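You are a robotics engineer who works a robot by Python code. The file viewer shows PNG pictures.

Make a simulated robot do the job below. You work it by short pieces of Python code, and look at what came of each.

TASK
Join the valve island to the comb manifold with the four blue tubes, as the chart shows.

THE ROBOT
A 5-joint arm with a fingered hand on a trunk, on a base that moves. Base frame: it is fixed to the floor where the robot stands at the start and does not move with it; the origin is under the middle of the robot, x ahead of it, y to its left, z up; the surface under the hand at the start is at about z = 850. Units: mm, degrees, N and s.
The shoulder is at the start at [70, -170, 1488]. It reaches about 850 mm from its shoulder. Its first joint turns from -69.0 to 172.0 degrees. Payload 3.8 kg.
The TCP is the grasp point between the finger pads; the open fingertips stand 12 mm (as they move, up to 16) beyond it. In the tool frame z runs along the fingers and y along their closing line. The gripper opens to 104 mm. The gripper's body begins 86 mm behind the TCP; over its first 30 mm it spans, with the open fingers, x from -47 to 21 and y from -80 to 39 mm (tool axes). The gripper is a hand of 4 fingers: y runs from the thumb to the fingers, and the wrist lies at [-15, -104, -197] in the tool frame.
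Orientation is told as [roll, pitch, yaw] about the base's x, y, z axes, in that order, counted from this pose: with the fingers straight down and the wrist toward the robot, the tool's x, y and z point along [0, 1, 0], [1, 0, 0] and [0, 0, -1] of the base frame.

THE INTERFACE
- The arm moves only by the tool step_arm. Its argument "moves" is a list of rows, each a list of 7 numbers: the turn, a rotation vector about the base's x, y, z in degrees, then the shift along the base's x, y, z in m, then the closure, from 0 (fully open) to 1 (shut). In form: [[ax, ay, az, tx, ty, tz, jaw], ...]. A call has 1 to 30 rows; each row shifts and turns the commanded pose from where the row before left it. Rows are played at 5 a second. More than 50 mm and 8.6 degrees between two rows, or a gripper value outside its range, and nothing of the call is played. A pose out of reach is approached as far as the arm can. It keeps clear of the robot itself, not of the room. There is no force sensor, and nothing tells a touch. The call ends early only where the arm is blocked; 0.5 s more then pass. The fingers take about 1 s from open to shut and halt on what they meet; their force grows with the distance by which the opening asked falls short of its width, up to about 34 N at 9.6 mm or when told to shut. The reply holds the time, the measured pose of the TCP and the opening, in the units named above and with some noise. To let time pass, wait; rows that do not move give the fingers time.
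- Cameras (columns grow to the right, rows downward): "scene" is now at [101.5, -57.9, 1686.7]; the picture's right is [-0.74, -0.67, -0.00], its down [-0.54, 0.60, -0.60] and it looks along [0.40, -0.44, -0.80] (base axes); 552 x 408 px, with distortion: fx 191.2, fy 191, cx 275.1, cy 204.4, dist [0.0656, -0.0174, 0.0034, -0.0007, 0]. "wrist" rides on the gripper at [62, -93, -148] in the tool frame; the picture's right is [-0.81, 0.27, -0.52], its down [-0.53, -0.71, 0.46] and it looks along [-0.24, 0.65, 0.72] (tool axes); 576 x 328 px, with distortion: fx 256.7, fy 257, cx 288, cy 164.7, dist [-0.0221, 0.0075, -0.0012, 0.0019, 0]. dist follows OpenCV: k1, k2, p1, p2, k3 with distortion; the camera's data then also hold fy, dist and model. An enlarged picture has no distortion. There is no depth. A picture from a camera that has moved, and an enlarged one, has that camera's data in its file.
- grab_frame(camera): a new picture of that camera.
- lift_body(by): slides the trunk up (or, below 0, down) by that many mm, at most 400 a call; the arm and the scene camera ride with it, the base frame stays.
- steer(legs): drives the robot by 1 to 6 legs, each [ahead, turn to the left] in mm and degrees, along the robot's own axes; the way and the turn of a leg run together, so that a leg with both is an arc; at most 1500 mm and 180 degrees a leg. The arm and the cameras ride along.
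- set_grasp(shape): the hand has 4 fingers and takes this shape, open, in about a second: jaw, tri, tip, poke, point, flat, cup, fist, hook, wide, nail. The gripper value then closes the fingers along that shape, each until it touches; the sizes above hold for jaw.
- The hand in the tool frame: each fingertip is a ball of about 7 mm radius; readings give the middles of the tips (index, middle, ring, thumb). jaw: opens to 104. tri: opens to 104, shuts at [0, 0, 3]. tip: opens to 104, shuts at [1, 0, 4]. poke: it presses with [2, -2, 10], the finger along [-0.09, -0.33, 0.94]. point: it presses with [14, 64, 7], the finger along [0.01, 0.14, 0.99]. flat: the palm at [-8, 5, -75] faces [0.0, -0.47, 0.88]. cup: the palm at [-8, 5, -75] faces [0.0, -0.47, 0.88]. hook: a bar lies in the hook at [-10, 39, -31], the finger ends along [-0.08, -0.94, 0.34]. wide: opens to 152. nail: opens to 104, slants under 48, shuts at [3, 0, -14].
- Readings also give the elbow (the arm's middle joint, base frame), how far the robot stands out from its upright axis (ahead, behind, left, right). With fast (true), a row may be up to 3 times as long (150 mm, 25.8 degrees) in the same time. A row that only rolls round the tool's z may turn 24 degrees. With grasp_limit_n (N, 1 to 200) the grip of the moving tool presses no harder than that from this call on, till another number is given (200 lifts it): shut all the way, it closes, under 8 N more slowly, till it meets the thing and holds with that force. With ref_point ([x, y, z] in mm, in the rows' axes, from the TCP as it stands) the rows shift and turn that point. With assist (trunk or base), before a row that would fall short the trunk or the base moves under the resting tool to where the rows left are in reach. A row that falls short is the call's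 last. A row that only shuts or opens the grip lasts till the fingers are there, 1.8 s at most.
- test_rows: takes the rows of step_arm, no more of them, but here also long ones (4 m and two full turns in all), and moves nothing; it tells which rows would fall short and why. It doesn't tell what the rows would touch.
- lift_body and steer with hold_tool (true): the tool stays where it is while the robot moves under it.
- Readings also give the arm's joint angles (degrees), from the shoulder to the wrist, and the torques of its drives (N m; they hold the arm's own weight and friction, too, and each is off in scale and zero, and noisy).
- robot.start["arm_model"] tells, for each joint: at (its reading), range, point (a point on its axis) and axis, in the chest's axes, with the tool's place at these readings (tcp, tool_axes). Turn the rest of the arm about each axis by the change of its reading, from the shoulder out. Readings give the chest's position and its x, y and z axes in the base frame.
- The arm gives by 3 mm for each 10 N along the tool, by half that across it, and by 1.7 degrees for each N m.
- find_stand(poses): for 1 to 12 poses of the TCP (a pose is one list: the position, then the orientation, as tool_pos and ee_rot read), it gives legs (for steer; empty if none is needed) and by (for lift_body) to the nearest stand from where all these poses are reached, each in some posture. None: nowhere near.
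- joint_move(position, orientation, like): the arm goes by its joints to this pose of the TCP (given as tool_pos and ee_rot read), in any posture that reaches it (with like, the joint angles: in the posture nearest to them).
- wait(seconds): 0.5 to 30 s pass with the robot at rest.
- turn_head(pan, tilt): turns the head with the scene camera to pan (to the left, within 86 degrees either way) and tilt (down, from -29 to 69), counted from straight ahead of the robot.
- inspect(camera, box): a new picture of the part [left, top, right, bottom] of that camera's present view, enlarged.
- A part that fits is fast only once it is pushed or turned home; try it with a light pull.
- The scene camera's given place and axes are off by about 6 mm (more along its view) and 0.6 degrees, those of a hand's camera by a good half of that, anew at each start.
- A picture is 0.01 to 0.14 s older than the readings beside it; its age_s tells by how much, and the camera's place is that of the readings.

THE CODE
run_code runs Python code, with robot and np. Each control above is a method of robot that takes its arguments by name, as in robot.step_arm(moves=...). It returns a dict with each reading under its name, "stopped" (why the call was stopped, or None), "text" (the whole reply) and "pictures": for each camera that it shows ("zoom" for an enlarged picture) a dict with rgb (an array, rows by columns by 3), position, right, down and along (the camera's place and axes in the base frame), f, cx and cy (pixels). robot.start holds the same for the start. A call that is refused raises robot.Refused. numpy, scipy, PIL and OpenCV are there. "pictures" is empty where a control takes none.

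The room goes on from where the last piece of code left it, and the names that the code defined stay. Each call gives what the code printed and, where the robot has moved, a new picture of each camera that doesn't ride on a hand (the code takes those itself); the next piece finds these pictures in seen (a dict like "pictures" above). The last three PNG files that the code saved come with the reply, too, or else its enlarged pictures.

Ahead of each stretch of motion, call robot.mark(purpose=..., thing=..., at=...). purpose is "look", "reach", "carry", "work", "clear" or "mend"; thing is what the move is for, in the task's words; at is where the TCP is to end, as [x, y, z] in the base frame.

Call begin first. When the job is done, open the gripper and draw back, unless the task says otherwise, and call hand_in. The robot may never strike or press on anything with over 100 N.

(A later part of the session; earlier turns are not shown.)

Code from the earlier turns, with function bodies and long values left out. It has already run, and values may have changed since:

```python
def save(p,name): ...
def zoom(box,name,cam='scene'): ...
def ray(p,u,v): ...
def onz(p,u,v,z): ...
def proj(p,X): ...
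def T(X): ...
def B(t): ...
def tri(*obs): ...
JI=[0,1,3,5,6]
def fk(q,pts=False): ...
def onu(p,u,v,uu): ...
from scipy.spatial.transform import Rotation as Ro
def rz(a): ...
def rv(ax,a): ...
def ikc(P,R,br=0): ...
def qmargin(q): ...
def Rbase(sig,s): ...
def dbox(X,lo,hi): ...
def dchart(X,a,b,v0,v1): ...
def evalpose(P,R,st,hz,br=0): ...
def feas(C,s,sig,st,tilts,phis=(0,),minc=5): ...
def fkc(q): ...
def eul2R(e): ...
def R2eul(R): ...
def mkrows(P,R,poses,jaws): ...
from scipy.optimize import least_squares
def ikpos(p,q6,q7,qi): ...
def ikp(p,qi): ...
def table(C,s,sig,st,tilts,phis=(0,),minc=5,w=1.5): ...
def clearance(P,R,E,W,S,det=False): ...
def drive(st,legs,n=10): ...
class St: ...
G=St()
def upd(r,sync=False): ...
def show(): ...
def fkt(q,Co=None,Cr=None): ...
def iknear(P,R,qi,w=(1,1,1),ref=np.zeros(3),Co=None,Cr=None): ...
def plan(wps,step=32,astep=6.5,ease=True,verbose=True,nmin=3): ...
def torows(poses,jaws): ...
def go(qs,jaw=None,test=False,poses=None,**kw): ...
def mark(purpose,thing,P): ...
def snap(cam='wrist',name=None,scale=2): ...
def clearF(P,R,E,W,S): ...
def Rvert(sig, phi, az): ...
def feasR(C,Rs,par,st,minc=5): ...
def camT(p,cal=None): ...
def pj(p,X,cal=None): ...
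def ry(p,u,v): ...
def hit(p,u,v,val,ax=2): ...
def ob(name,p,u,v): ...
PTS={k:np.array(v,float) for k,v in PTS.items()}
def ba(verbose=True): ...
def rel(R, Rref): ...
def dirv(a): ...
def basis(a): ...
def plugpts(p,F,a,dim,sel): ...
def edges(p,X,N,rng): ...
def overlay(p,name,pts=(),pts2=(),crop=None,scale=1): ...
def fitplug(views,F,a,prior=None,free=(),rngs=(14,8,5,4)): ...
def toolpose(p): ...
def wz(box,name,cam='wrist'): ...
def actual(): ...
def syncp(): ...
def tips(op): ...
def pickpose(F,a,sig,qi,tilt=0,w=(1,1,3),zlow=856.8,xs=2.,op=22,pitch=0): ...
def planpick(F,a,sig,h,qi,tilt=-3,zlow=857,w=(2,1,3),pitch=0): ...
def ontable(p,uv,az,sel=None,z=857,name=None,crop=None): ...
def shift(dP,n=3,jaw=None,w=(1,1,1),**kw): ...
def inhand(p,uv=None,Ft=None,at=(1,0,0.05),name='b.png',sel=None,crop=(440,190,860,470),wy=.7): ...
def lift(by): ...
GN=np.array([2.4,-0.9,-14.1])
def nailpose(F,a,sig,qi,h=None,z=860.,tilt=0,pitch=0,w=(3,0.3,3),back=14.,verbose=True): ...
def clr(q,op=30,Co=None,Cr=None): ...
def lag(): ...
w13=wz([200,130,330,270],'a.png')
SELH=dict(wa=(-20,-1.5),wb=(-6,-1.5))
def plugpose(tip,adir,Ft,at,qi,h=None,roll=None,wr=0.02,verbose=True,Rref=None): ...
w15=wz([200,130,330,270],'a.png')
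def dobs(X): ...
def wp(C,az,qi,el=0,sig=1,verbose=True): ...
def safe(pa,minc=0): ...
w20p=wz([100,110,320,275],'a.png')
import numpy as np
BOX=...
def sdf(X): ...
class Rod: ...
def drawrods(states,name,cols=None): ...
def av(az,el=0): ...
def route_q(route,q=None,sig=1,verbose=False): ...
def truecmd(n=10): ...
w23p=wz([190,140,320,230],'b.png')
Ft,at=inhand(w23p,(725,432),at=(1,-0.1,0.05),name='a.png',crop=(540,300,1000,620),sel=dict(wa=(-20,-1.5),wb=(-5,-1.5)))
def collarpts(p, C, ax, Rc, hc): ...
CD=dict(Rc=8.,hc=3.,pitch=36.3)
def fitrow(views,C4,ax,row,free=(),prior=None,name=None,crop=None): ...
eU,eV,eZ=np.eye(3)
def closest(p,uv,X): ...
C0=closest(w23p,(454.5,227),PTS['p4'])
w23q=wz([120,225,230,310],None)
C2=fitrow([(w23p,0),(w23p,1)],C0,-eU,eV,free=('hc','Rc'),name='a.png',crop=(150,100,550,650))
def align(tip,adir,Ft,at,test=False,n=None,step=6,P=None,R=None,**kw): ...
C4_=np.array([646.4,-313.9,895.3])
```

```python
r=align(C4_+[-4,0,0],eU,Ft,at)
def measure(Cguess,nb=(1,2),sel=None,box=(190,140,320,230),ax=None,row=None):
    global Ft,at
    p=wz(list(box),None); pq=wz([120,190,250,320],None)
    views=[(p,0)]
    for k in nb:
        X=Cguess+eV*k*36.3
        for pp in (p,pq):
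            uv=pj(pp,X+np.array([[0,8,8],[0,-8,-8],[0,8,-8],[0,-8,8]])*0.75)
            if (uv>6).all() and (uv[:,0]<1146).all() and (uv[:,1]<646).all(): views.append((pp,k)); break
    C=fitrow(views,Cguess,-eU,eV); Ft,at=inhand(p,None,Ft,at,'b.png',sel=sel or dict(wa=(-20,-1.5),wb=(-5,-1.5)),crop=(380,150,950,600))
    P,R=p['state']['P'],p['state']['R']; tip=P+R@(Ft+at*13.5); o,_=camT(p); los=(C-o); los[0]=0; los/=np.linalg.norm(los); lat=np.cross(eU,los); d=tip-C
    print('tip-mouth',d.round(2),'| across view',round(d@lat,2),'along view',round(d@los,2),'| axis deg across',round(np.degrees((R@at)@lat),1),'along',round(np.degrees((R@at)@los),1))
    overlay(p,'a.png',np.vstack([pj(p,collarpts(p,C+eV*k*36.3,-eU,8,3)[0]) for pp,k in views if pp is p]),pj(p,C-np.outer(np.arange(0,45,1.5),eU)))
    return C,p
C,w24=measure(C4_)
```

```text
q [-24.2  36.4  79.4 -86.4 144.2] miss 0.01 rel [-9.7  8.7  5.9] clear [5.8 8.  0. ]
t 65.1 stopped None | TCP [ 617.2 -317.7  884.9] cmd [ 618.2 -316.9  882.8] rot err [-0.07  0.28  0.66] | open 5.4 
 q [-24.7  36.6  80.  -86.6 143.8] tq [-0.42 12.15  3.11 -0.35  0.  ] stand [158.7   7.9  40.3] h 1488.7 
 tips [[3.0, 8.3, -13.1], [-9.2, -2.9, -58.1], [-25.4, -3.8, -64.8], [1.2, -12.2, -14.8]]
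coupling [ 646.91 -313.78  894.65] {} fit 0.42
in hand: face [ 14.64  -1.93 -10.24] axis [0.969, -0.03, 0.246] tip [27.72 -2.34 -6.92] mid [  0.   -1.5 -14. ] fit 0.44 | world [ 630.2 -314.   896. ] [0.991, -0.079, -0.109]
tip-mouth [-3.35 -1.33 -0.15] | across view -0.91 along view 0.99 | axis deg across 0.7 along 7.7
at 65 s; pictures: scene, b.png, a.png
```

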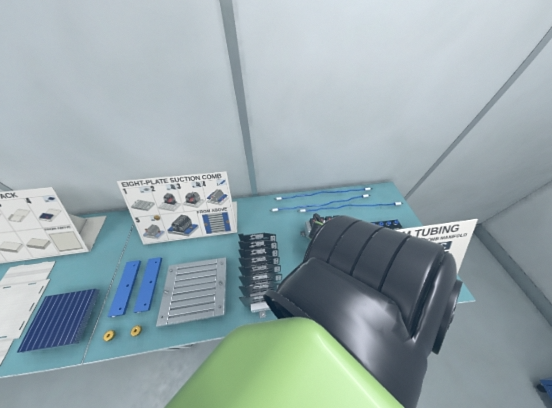

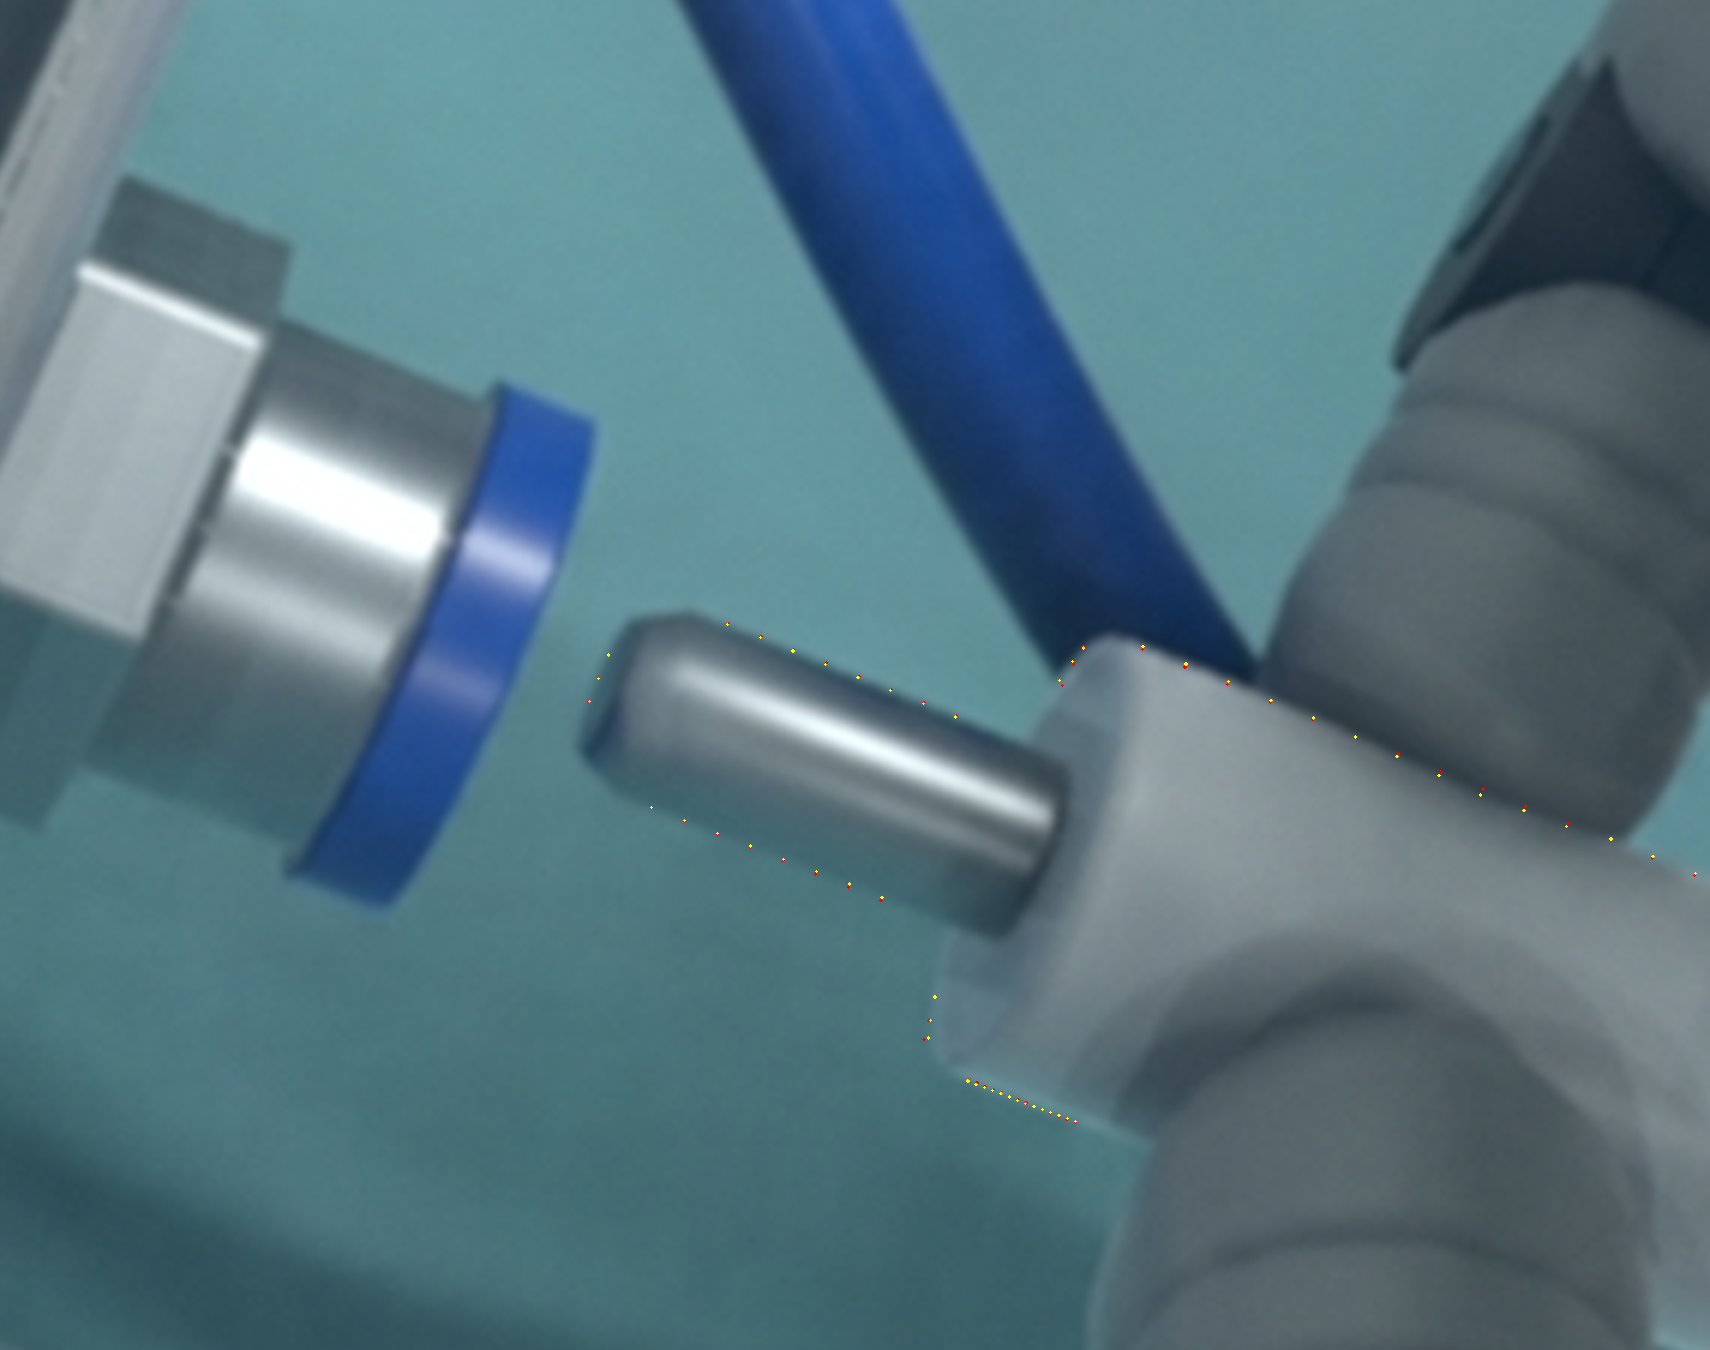

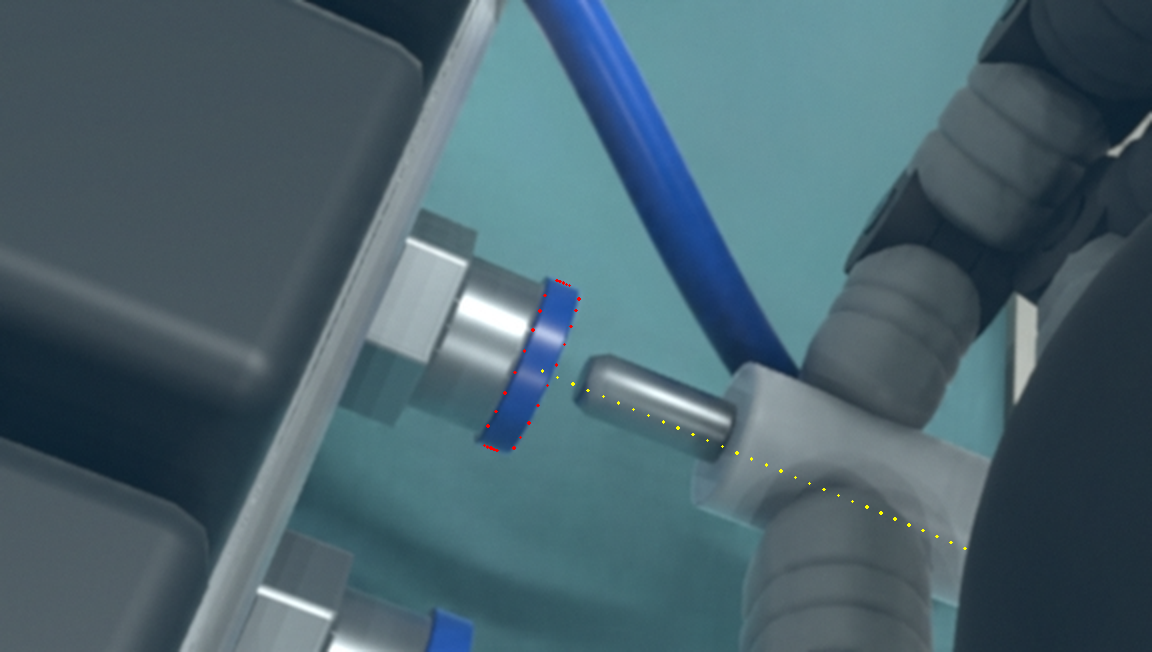

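```python
_plugpts=plugpts
def plugpts(p,F,a,dim,sel):
    X,N=_plugpts(p,F,a,dim,sel)
    if sel.get('near',False):
        o,_=camT(p); a=a/np.linalg.norm(a); w=o-F; wp_=w-a*(w@a); e1=wp_/np.linalg.norm(wp_); e2=np.cross(a,e1)
        t=np.radians(np.linspace(-50,50,14)); nn=np.outer(np.cos(t),e1)+np.outer(np.sin(t),e2)
        X=np.vstack([X,F+nn*(dim['r']-0.1)-a*0.1]); N=np.vstack([N,np.tile(a,(len(t),1))])
    return X,N
def inhand(p,uv=None,Ft=None,at=(1,0,0.05),name='b.png',sel=None,crop=(440,190,860,470),wy=1.0,scale=3):
    P,R=p['state']['P'],p['state']['R']; tp=p['tips']; ym=(tp[0,1]+tp[3,1])/2; at=np.array(at,float)
    if uv is not None:
        o,d=ry(p,*uv); o,d=R.T@(o-P),R.T@d; Ft=o+d*(ym-o[1])/d[1]
    def prior(F,a,d):
        F,a=R.T@(F-P),R.T@a; c=F-a*(F[0]-2.5)/a[0]; return [(c[1]-ym)/wy,a[1]/.2]
    s=dict(SELH if sel is None else sel); s.setdefault('near',True)
    F,a,d,ov,md=fitplug([(p,s)],P+R@np.array(Ft),R@at,prior=prior,rngs=(12,7,5,4,3))
    if name: overlay(p,name,*ov[0],crop=crop,scale=scale)
    Ft,at=R.T@(F-P),R.T@a
    print('in hand: face',Ft.round(2),'axis',at.round(3).tolist(),'tip',(Ft+at*13.5).round(2),'mid',(Ft-at*(Ft[0]-2.5)/at[0]).round(1),'fit',round(md,2),'| world',F.round(1),a.round(3).tolist()); return Ft,at
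SELH=dict(wa=(-20,-1.5),wb=(-5,-1.5))
for p,uv,a0 in ((w13,(633,301),(1,0,.03)),(w15,(629,305),(1,-.04,.0)),(w23p,(725,432),(1,-.13,.09)),(w24,(725,436),(1,-.13,.09))):
    Ft,at=inhand(p,uv,None,a0,'a.png' if p is w13 else 'b.png',crop=(520,200,820,400) if p is w13 else (550,320,880,560))
```

```text
in hand: face [ 15.47   0.58 -13.18] axis [0.991, 0.062, 0.117] tip [ 28.85   1.41 -11.6 ] mid [  2.5  -0.2 -14.7] fit 0.16 | world [772.7  22.3 856.9] [0.124, 0.99, -0.065]
in hand: face [ 15.5   -1.19 -13.35] axis [0.994, 0.03, 0.101] tip [ 28.92  -0.79 -11.98] mid [  2.5  -1.6 -14.7] fit 0.34 | world [767.6  11.8 894.4] [0.103, 0.992, -0.072]
in hand: face [ 14.27  -1.94 -10.76] axis [0.988, -0.086, 0.125] tip [27.61 -3.1  -9.07] mid [  2.5  -0.9 -12.2] fit 0.31 | world [ 616.  -313.2  892.6] [0.987, 0.083, -0.14]
in hand: face [ 14.17  -2.06 -10.63] axis [0.987, -0.115, 0.113] tip [27.49 -3.62 -9.1 ] mid [  2.5  -0.7 -12. ] fit 0.38 | world [ 629.7 -313.8  896.3] [1.0, 0.028, 0.008]
at 65 s; pictures: a.png, b.png
```

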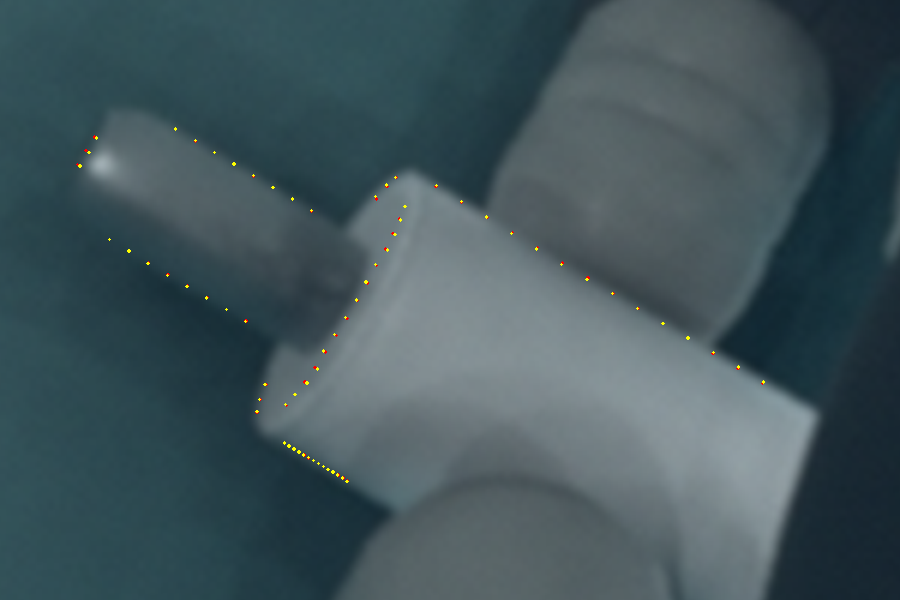

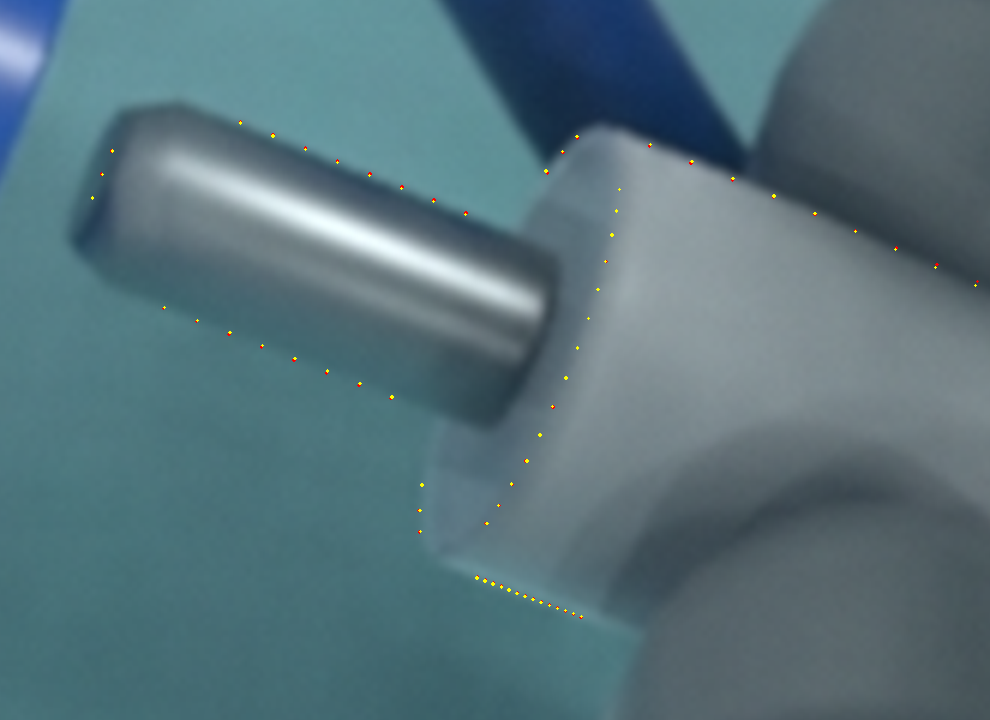

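```python
def line(ds,jaw=None,**kw):
    """shift the plug by the listed cumulative offsets, keeping its axis"""
    tt=Ft+at*13.5; t0=G.P+G.R@tt; a0=G.R@at; qs=[]; q=G.q
    for d in ds: q=plugpose(t0+np.array(d,float),a0,Ft,at,q,verbose=False); qs.append(q)
    return go(qs,jaw=jaw,**kw)
mark('work','first blue tube into valve coupling 4',G.P+[18,0,-1])
r=line([(1.5,0.2,-1.2),(3.5,0.2,-1.2),(5.5,0.2,-1.2),(7.7,0.2,-1.2)]); lag()
SELI=dict(wa=(-20,-1.5),wb=(-5,-1.5),sa=(2,5),sb=(2,5),tip=False)
C,w25=measure(C,sel=SELI)
```

```text
t 66.3 stopped None | TCP [ 624.7 -317.3  883. ] cmd [ 625.9 -316.7  881.6] rot err [-0.13  0.28  0.66] | open 5.4 
 q [-23.3  36.7  78.4 -86.1 142.9] tq [ 1.1  14.01  3.72 -0.09  0.06] stand [158.    9.3  40.3] h 1488.3 
 tips [[3.9, 9.2, -13.2], [-9.2, -2.9, -58.1], [-25.4, -3.8, -64.8], [0.5, -11.5, -15.3]]
actual-cmd [-1.74 -1.24  1.11] tip heights [897.7 895.7]
coupling [ 646.36 -314.39  893.93] {} fit 0.45
in hand: face [ 13.37  -1.98 -10.26] axis [0.983, -0.146, 0.108] tip [26.65 -3.96 -8.8 ] mid [  2.5  -0.4 -11.5] fit 0.49 | world [ 636.2 -315.   894.2] [0.998, 0.059, 0.008]
tip-mouth [3.32 0.22 0.41] | across view -0.1 along view -0.45 | axis deg across 2.3 along -2.6
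at 66 s; pictures: scene, b.png, a.png
```

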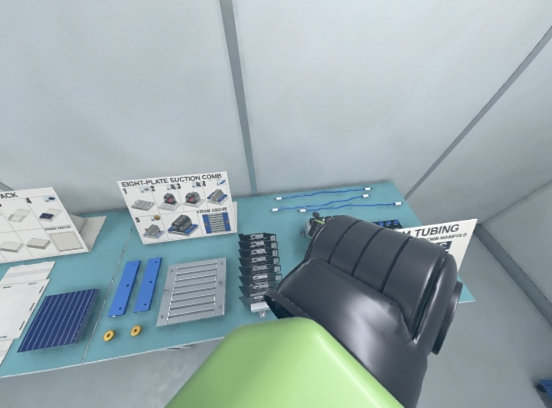

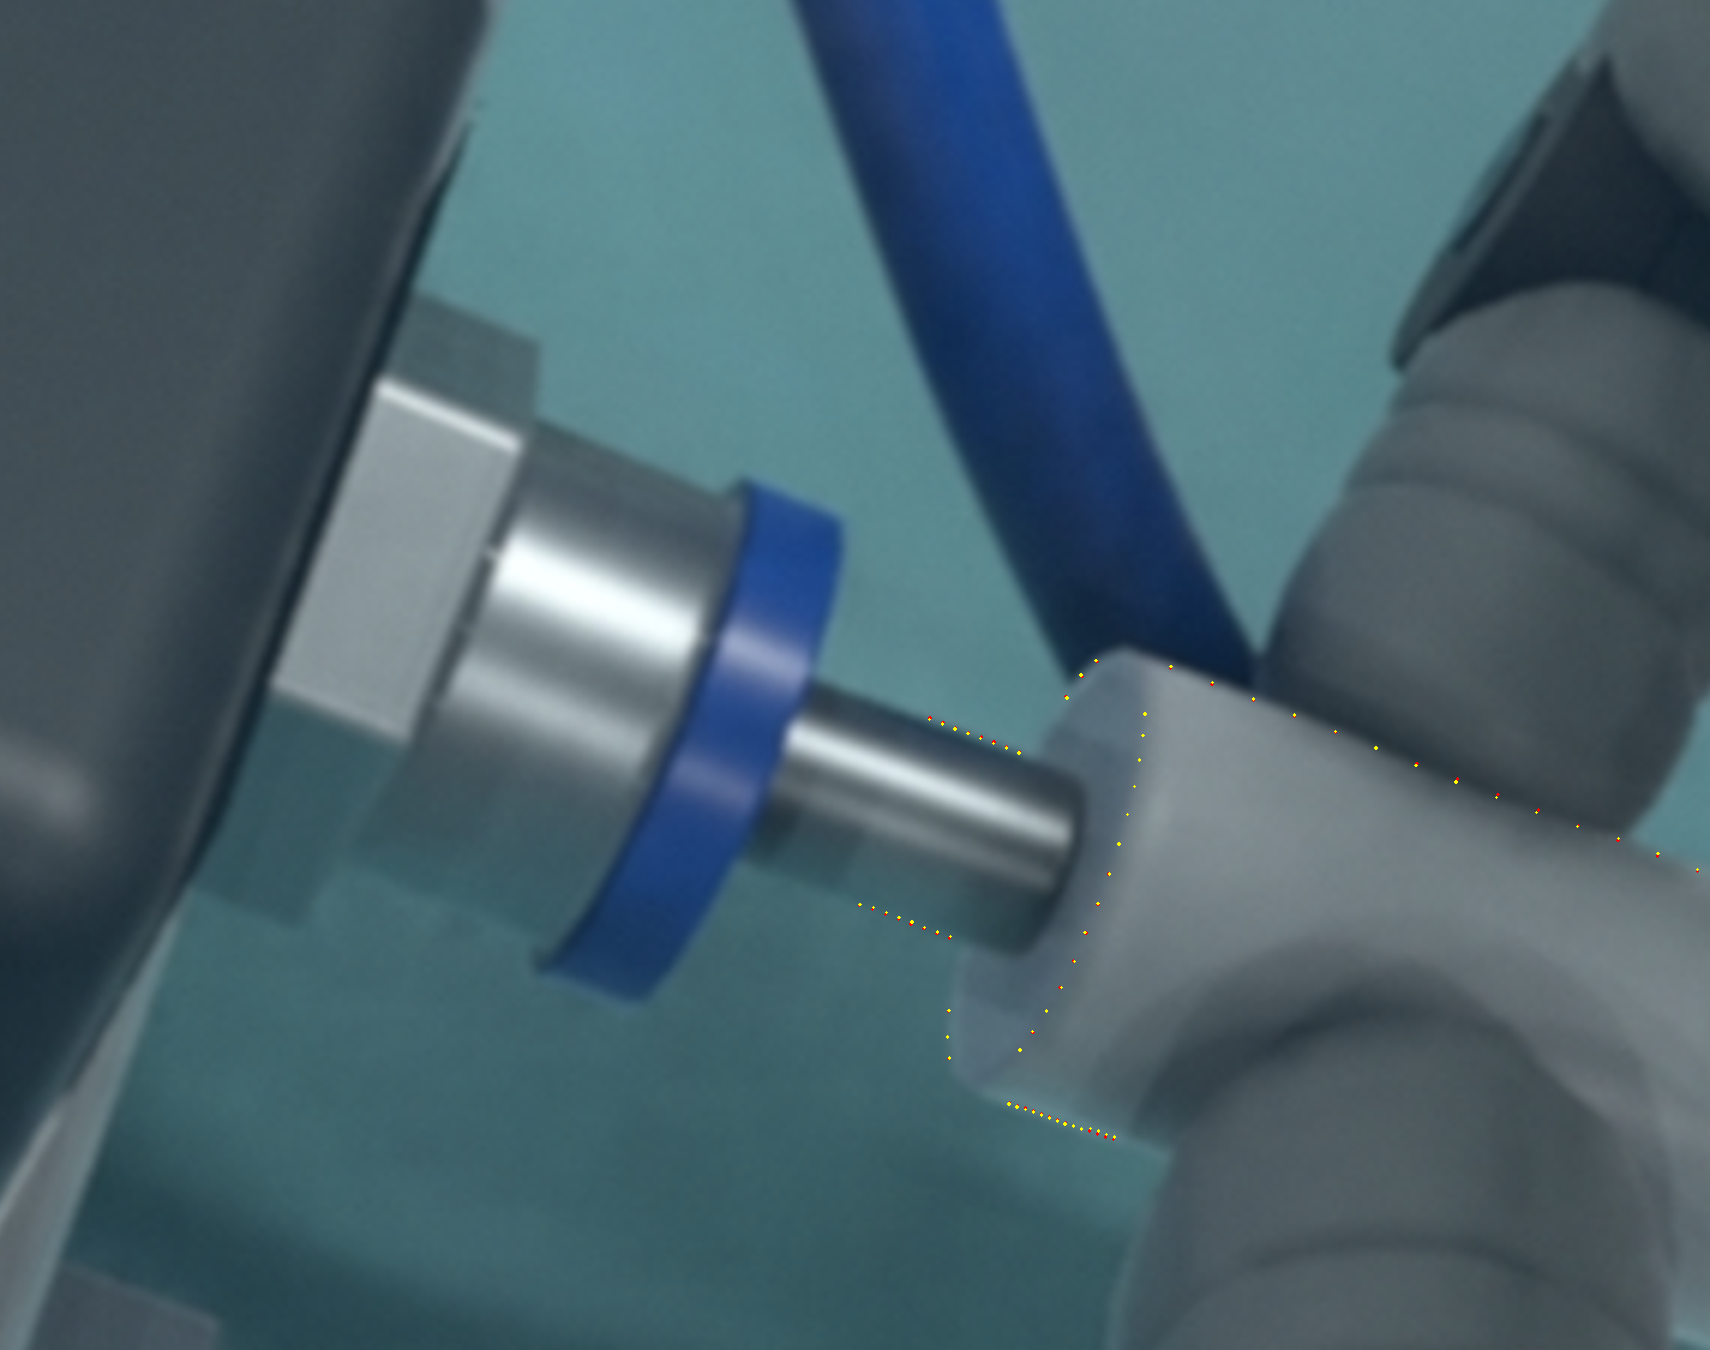

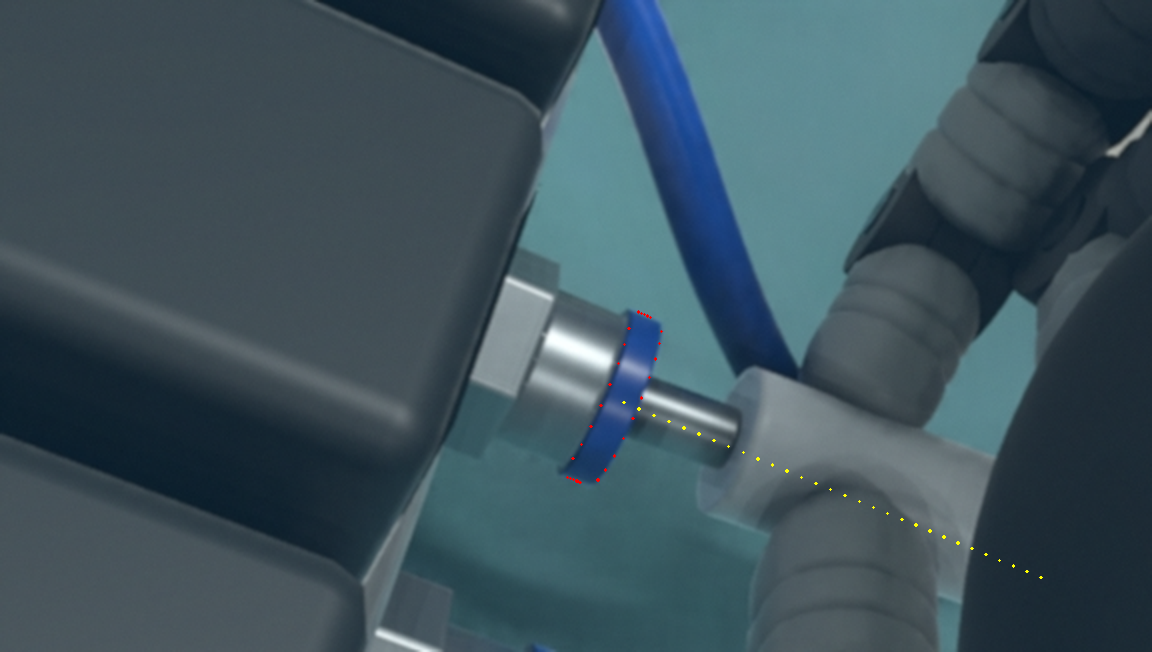

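```python
def linew(ds,adir=None,jaw=None,**kw):
    """shift the hand by the listed cumulative offsets, keeping the tool direction that now lies along adir"""
    a0=eU if adir is None else np.array(adir,float); atl=G.R.T@a0; Fl=GN-atl*13.5; t0=G.P+G.R@GN; qs=[]; q=G.q
    for d in ds: q=plugpose(t0+np.array(d,float),a0,Fl,atl,q,verbose=False); qs.append(q)
    return go(qs,jaw=jaw,**kw)
r=linew([(2.5,0.5,0),(5,0.8,0),(7.5,0.8,0),(10,0.8,0),(11.5,0.8,0)]); lag()
w26=wz([190,140,320,230],'a.png')
```

```text
t 67.7 stopped None | TCP [ 631.3 -317.1  884.5] cmd [ 637.4 -315.9  881.6] rot err [-0.18  0.5   0.63] | open 5.4 
 q [-21.9  36.8  76.8 -85.9 142. ] tq [ 6.84 18.61  4.23  0.84  0.19] stand [155.2   8.5  40.3] h 1488.4 
 tips [[3.9, 9.2, -13.2], [-9.2, -2.9, -58.1], [-25.4, -3.8, -64.8], [-1.2, -13.0, -15.2]]
actual-cmd [-5.08 -2.81  2.44] tip heights [899.  896.4]
at 68 s; pictures: scene, a.png
```

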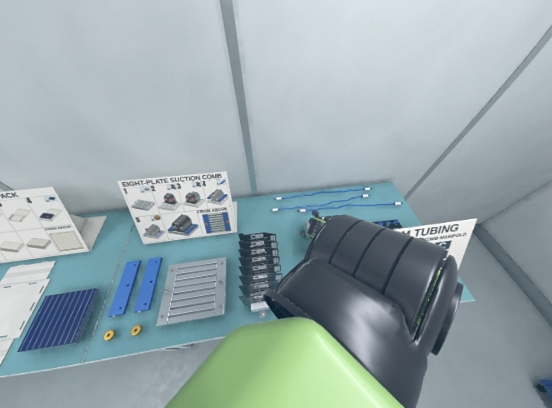

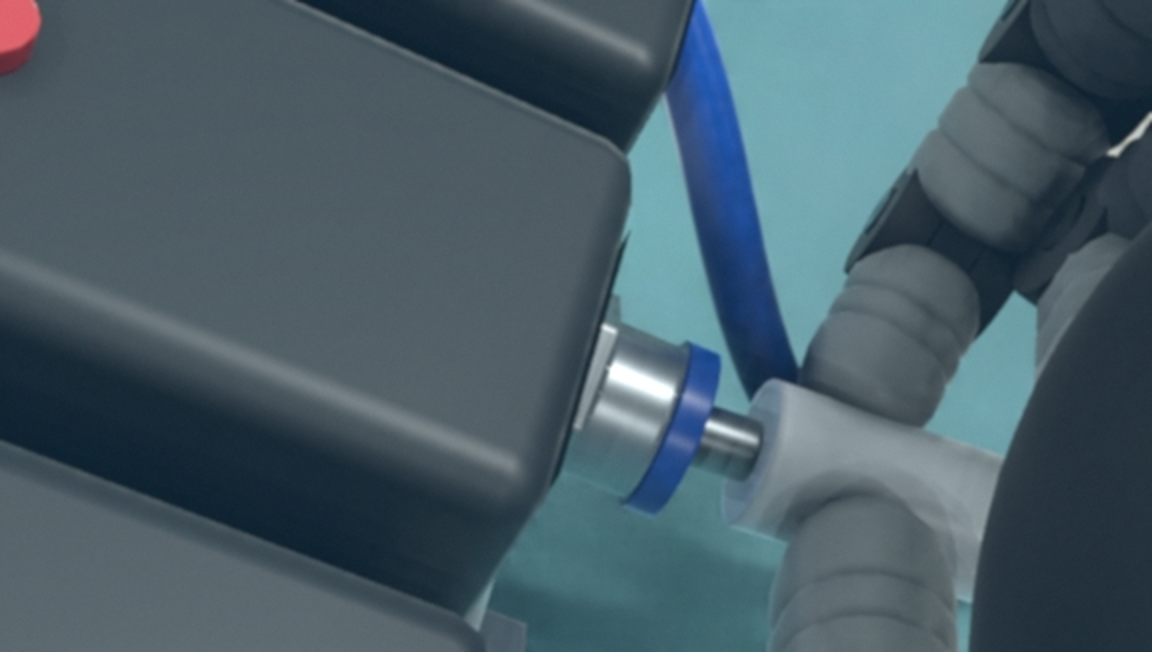

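```python
def jac(q):
    J=np.zeros((3,5)); 
    for i in range(5):
        d=np.zeros(5); d[i]=0.05; a=fkt(q+d); b=fkt(q-d); J[:,i]=((a[0]+a[1]@GN)-(b[0]+b[1]@GN))/np.radians(0.1)/1000
    return J
def force(t0,r=None):
    dt=np.array((r or G.r)['joint torques'])[JI]-np.array(t0); w=np.array([1,1,1,5,20.]); J=jac(G.q)
    F=np.linalg.lstsq(J.T*w[:,None],dt*w,rcond=None)[0]; print('hand pushes with',F.round(1),'N; rest',(dt-J.T@F).round(2)); return F
T0=[-0.42,12.15,3.11,-0.35,0]
force(T0)
Cg=closest(w26,(682,433),C)
C=fitrow([(w26,0)],Cg,-eU,eV,prior=lambda X:(X-Cg)/1.0)
SELJ=dict(wa=(-19,-1.5),wb=(-4,-1.5),sa=(2,3.5),sb=(2,3.5),tip=False)
Ft,at=inhand(w26,(750,453),None,at,'b.png',sel=SELJ,crop=(560,300,1020,620))
P,R=w26['state']['P'],w26['state']['R']; print('face-mouth',P+R@Ft-C)
```

```text
hand pushes with [9.2 2.2 5.1] N; rest [ 1.84  1.26 -1.7  -0.06 -0.09]
coupling [ 647.77 -317.09  892.44] {} fit 0.35
in hand: face [ 9.21  1.42 -5.38] axis [0.975, -0.186, 0.121] tip [22.37 -1.1  -3.75] mid [ 2.5  2.7 -6.2] fit 0.15 | world [ 640.6 -319.7  890.8] [0.995, 0.095, -0.013]
face-mouth [-7.21 -2.62 -1.64]
at 68 s; pictures: b.png
```

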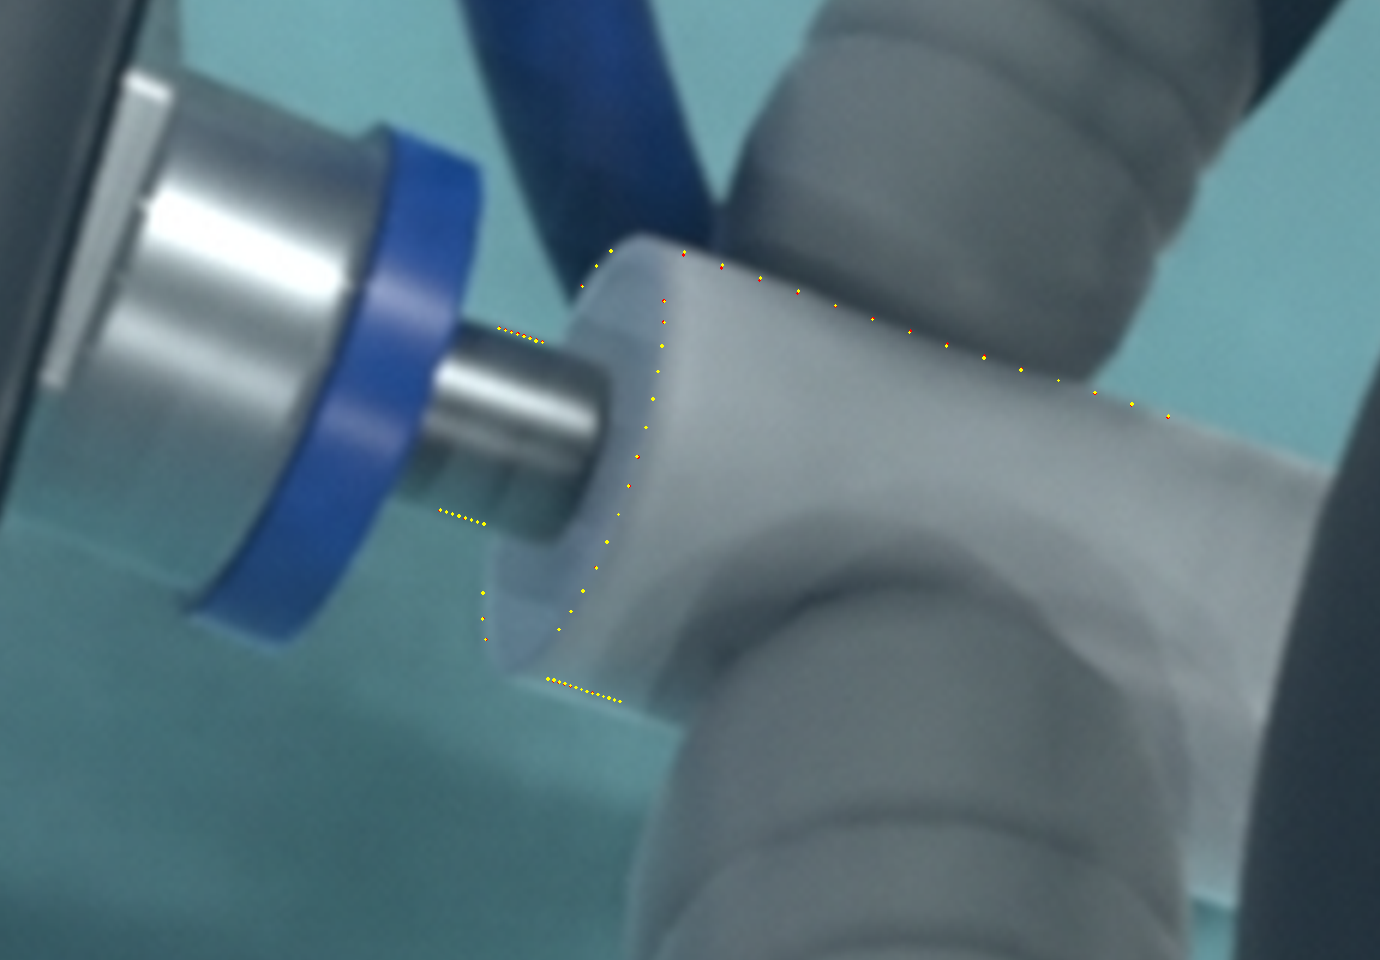

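```python
r=linew([(0.5,1.5,-0.7),(2.5,2.6,-1.2),(5,2.8,-1.3)],grasp_limit_n=20); lag(); force(T0)
w27=wz([190,140,320,230],'a.png')
```

```text
t 68.7 stopped None | TCP [ 635.5 -315.1  881.6] cmd [ 642.4 -313.   880.3] rot err [-0.15  0.45  0.73] | open 5.5 
 q [-20.9  36.7  75.8 -85.4 141.3] tq [ 8.42 16.    5.99  1.22  0.05] stand [156.4   9.   40.3] h 1488.1 
 tips [[3.8, 10.3, -12.7], [-9.2, -2.9, -58.1], [-25.4, -3.8, -64.8], [-0.7, -11.0, -16.1]]
actual-cmd [-5.87 -1.52  2.4 ] tip heights [897.3 896.4]
hand pushes with [6.7 8.5 5.9] N; rest [ 2.    1.39 -1.87 -0.06 -0.1 ]
at 69 s; pictures: scene, a.png
```

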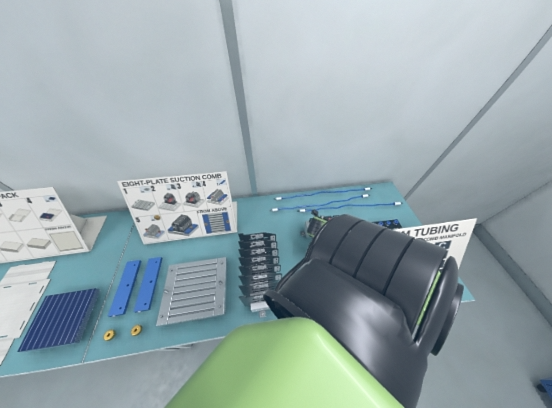

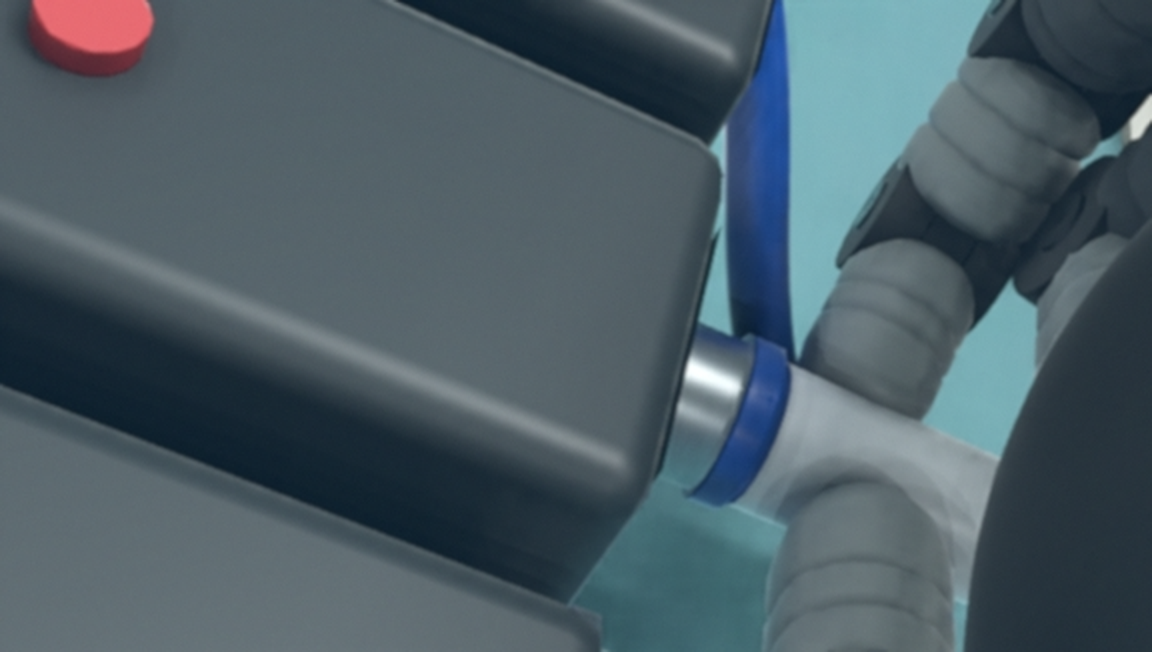

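```python
r=linew([(2.5,0,0)]); lag(); force(T0)
w28=wz([230,150,320,230],'a.png')
r=linew([(-4,-0.5,0),(-9,-1,0.3),(-14,-1.3,0.5)]); lag(); force(T0)
w29=wz([230,150,320,230],'b.png')
```

```text
t 69.5 stopped None | TCP [ 637.2 -315.5  882.5] cmd [ 644.9 -313.   880.3] rot err [-0.07  0.45  0.73] | open 5.6 
 q [-20.7  36.8  75.5 -85.2 141.2] tq [ 7.71 17.89  6.4   1.23  0.13] stand [155.5   9.   40.3] h 1488.6 
 tips [[3.8, 10.3, -12.7], [-9.2, -2.9, -58.1], [-25.4, -3.8, -64.8], [-0.7, -11.0, -16.1]]
actual-cmd [-6.91 -2.22  3.3 ] tip heights [898.2 897.3]
hand pushes with [8.5 6.6 6.6] N; rest [ 1.18  1.64 -1.13 -0.02 -0.1 ]
t 70.5 stopped None | TCP [ 633.9 -315.1  882.3] cmd [ 630.9 -314.3  880.8] rot err [0.07 0.14 0.98] | open 5.5 
 q [-22.1  36.8  77.2 -85.4 142.2] tq [-1.39  6.34  2.43 -0.44 -0.16] stand [159.8   8.2  40.3] h 1488.0 
 tips [[3.8, 10.3, -12.7], [-9.2, -2.9, -58.1], [-25.4, -3.8, -64.8], [1.7, -12.0, -16.0]]
actual-cmd [ 3.47 -0.01  1.88] tip heights [897.3 896.5]
hand pushes with [-4.8  2.6 -4.2] N; rest [ 0.54 -1.4  -0.44 -0.04  0.06]
at 71 s; pictures: scene, a.png, b.png
```

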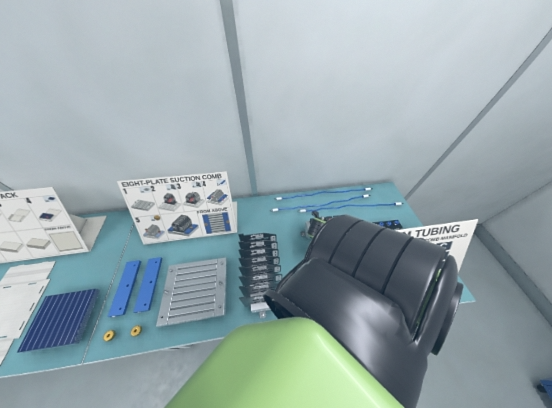

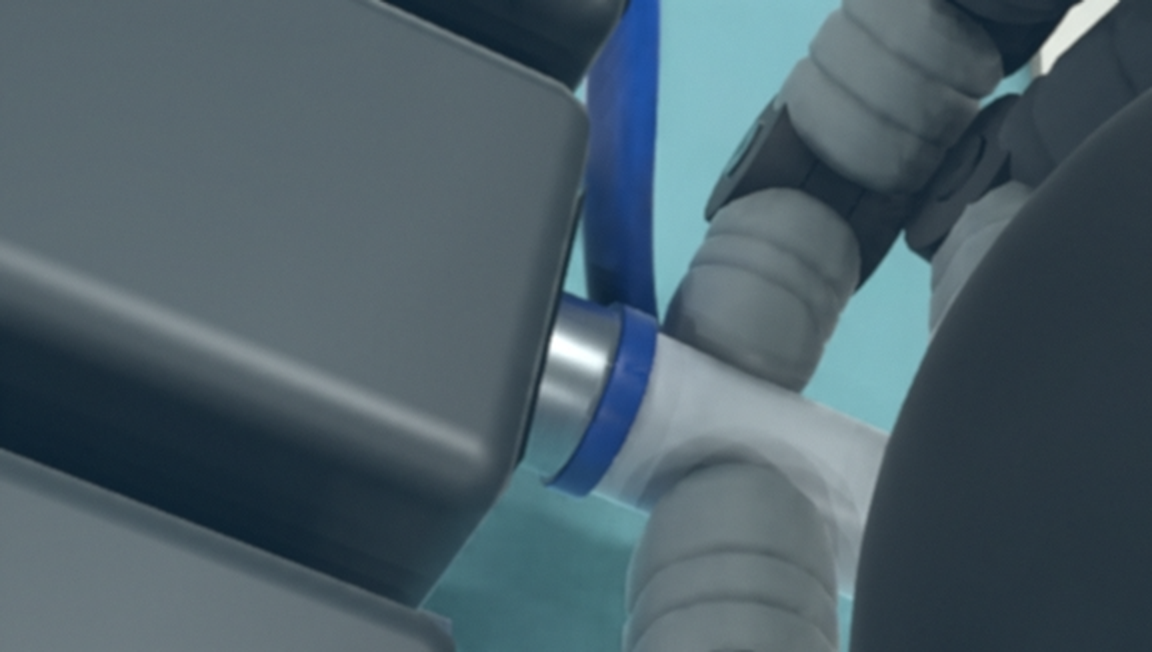

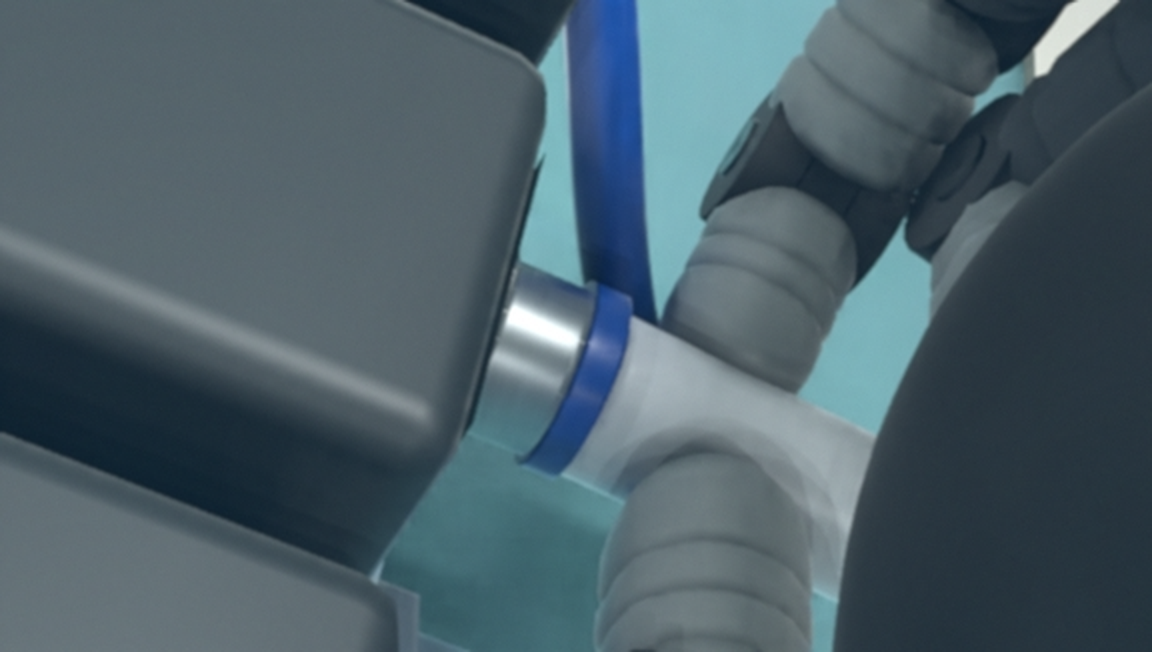

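```python
F3=PTS['t3']+dirv(89.5)*14; a3=dirv(89.5); qi=np.array([0,40,60,-30,70.])
for h in (1488,1440,1380,1330,1290):
    for tl in (0,-4): print(h,tl,end=' '); nailpose(F3,a3,1,qi,h=h,z=857,tilt=tl,w=(3,0.1,3))
def tubeinit(l,r):
    l=np.array([*l,857.]); r=np.array([*r,857.]); d=(l-r)/np.linalg.norm(l-r); return [l+d*15,l-d*30-[0,0,4],r+d*30-[0,0,4],r-d*15]
BOX[0]=((662,-345,800),(721,-173,919))
for i,v in enumerate((-204,-240.3,-276.6,-313)): BOX[1+i]=((667,v-14.5,900),(717,v+14.5,944))
BLO=np.array([b[0] for b in BOX],float); BHI=np.array([b[1] for b in BOX],float)
route3=[((819,-190,900),av(89)),((800,-280,1000),av(70)),((740,-400,1065),av(38)),((662,-405,1045),av(17)),((628,-355,985),av(10)),((606,-305,930),av(3)),((606,-277,895),av(0)),((633,-277,895),av(0))]
res=[]
for Lg,mu in [(50,1.0),(62,0.9),(80,0.6)]:
    rr=Rod(tubeinit((819,-188),(800,-698)),Lg=Lg,mu=mu); S=rr.carry(route3); res+=[S[2],S[4],S[-1]]
drawrods(res,'a.png')
```

```text
1488 0 q [  6.1  34.   42.2 -28.2  38.5] miss 0.0 tilt,pitch,yaw [ -0.  -14.3   0. ] clear [22.9 24.   5. ]
1488 -4 q [  3.2  34.6  43.2 -21.7  43.8] miss 0.0 tilt,pitch,yaw [-4.  -9.5  0. ] clear [14.4 24.   5. ]
1440 0 q [ -1.   37.7  60.8 -43.1  41.1] miss 0.0 tilt,pitch,yaw [ -0.  -18.3   0. ] clear [23.1 24.   5. ]
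1440 -4 q [ -4.4  38.8  62.1 -36.6  47.4] miss 0.0 tilt,pitch,yaw [ -4.  -13.2   0. ] clear [9.3 6.  0. ]
1380 0 q [ -5.1  42.4  76.  -58.3  41.5] miss 0.0 tilt,pitch,yaw [ -0.  -24.3   0. ] clear [-5.1  5.   0. ]
1380 -4 q [ -9.   44.   77.8 -52.6  48.6] miss 0.0 tilt,pitch,yaw [ -4.  -19.5   0. ] clear [-11.2   5.    0. ]
1330 0 q [ -6.3  46.   85.3 -69.6  40.1] miss 0.0 tilt,pitch,yaw [ -0.  -29.7   0. ] clear [-23.9   4.    0. ]
1330 -4 q [-10.2  47.9  87.4 -64.9  47.4] miss 0.0 tilt,pitch,yaw [ -4.  -25.5   0. ] clear [-32.2   5.    0. ]
1290 0 q [ -6.2  48.8  91.4 -78.   38. ] miss 0.0 tilt,pitch,yaw [ -0.  -34.1   0. ] clear [-46.   4.   0.]
1290 -4 q [-10.   50.8  93.5 -74.1  45.2] miss 0.0 tilt,pitch,yaw [ -4.  -30.5   0. ] clear [-36.9   4.    0. ]
at 71 s; pictures: a.png
```

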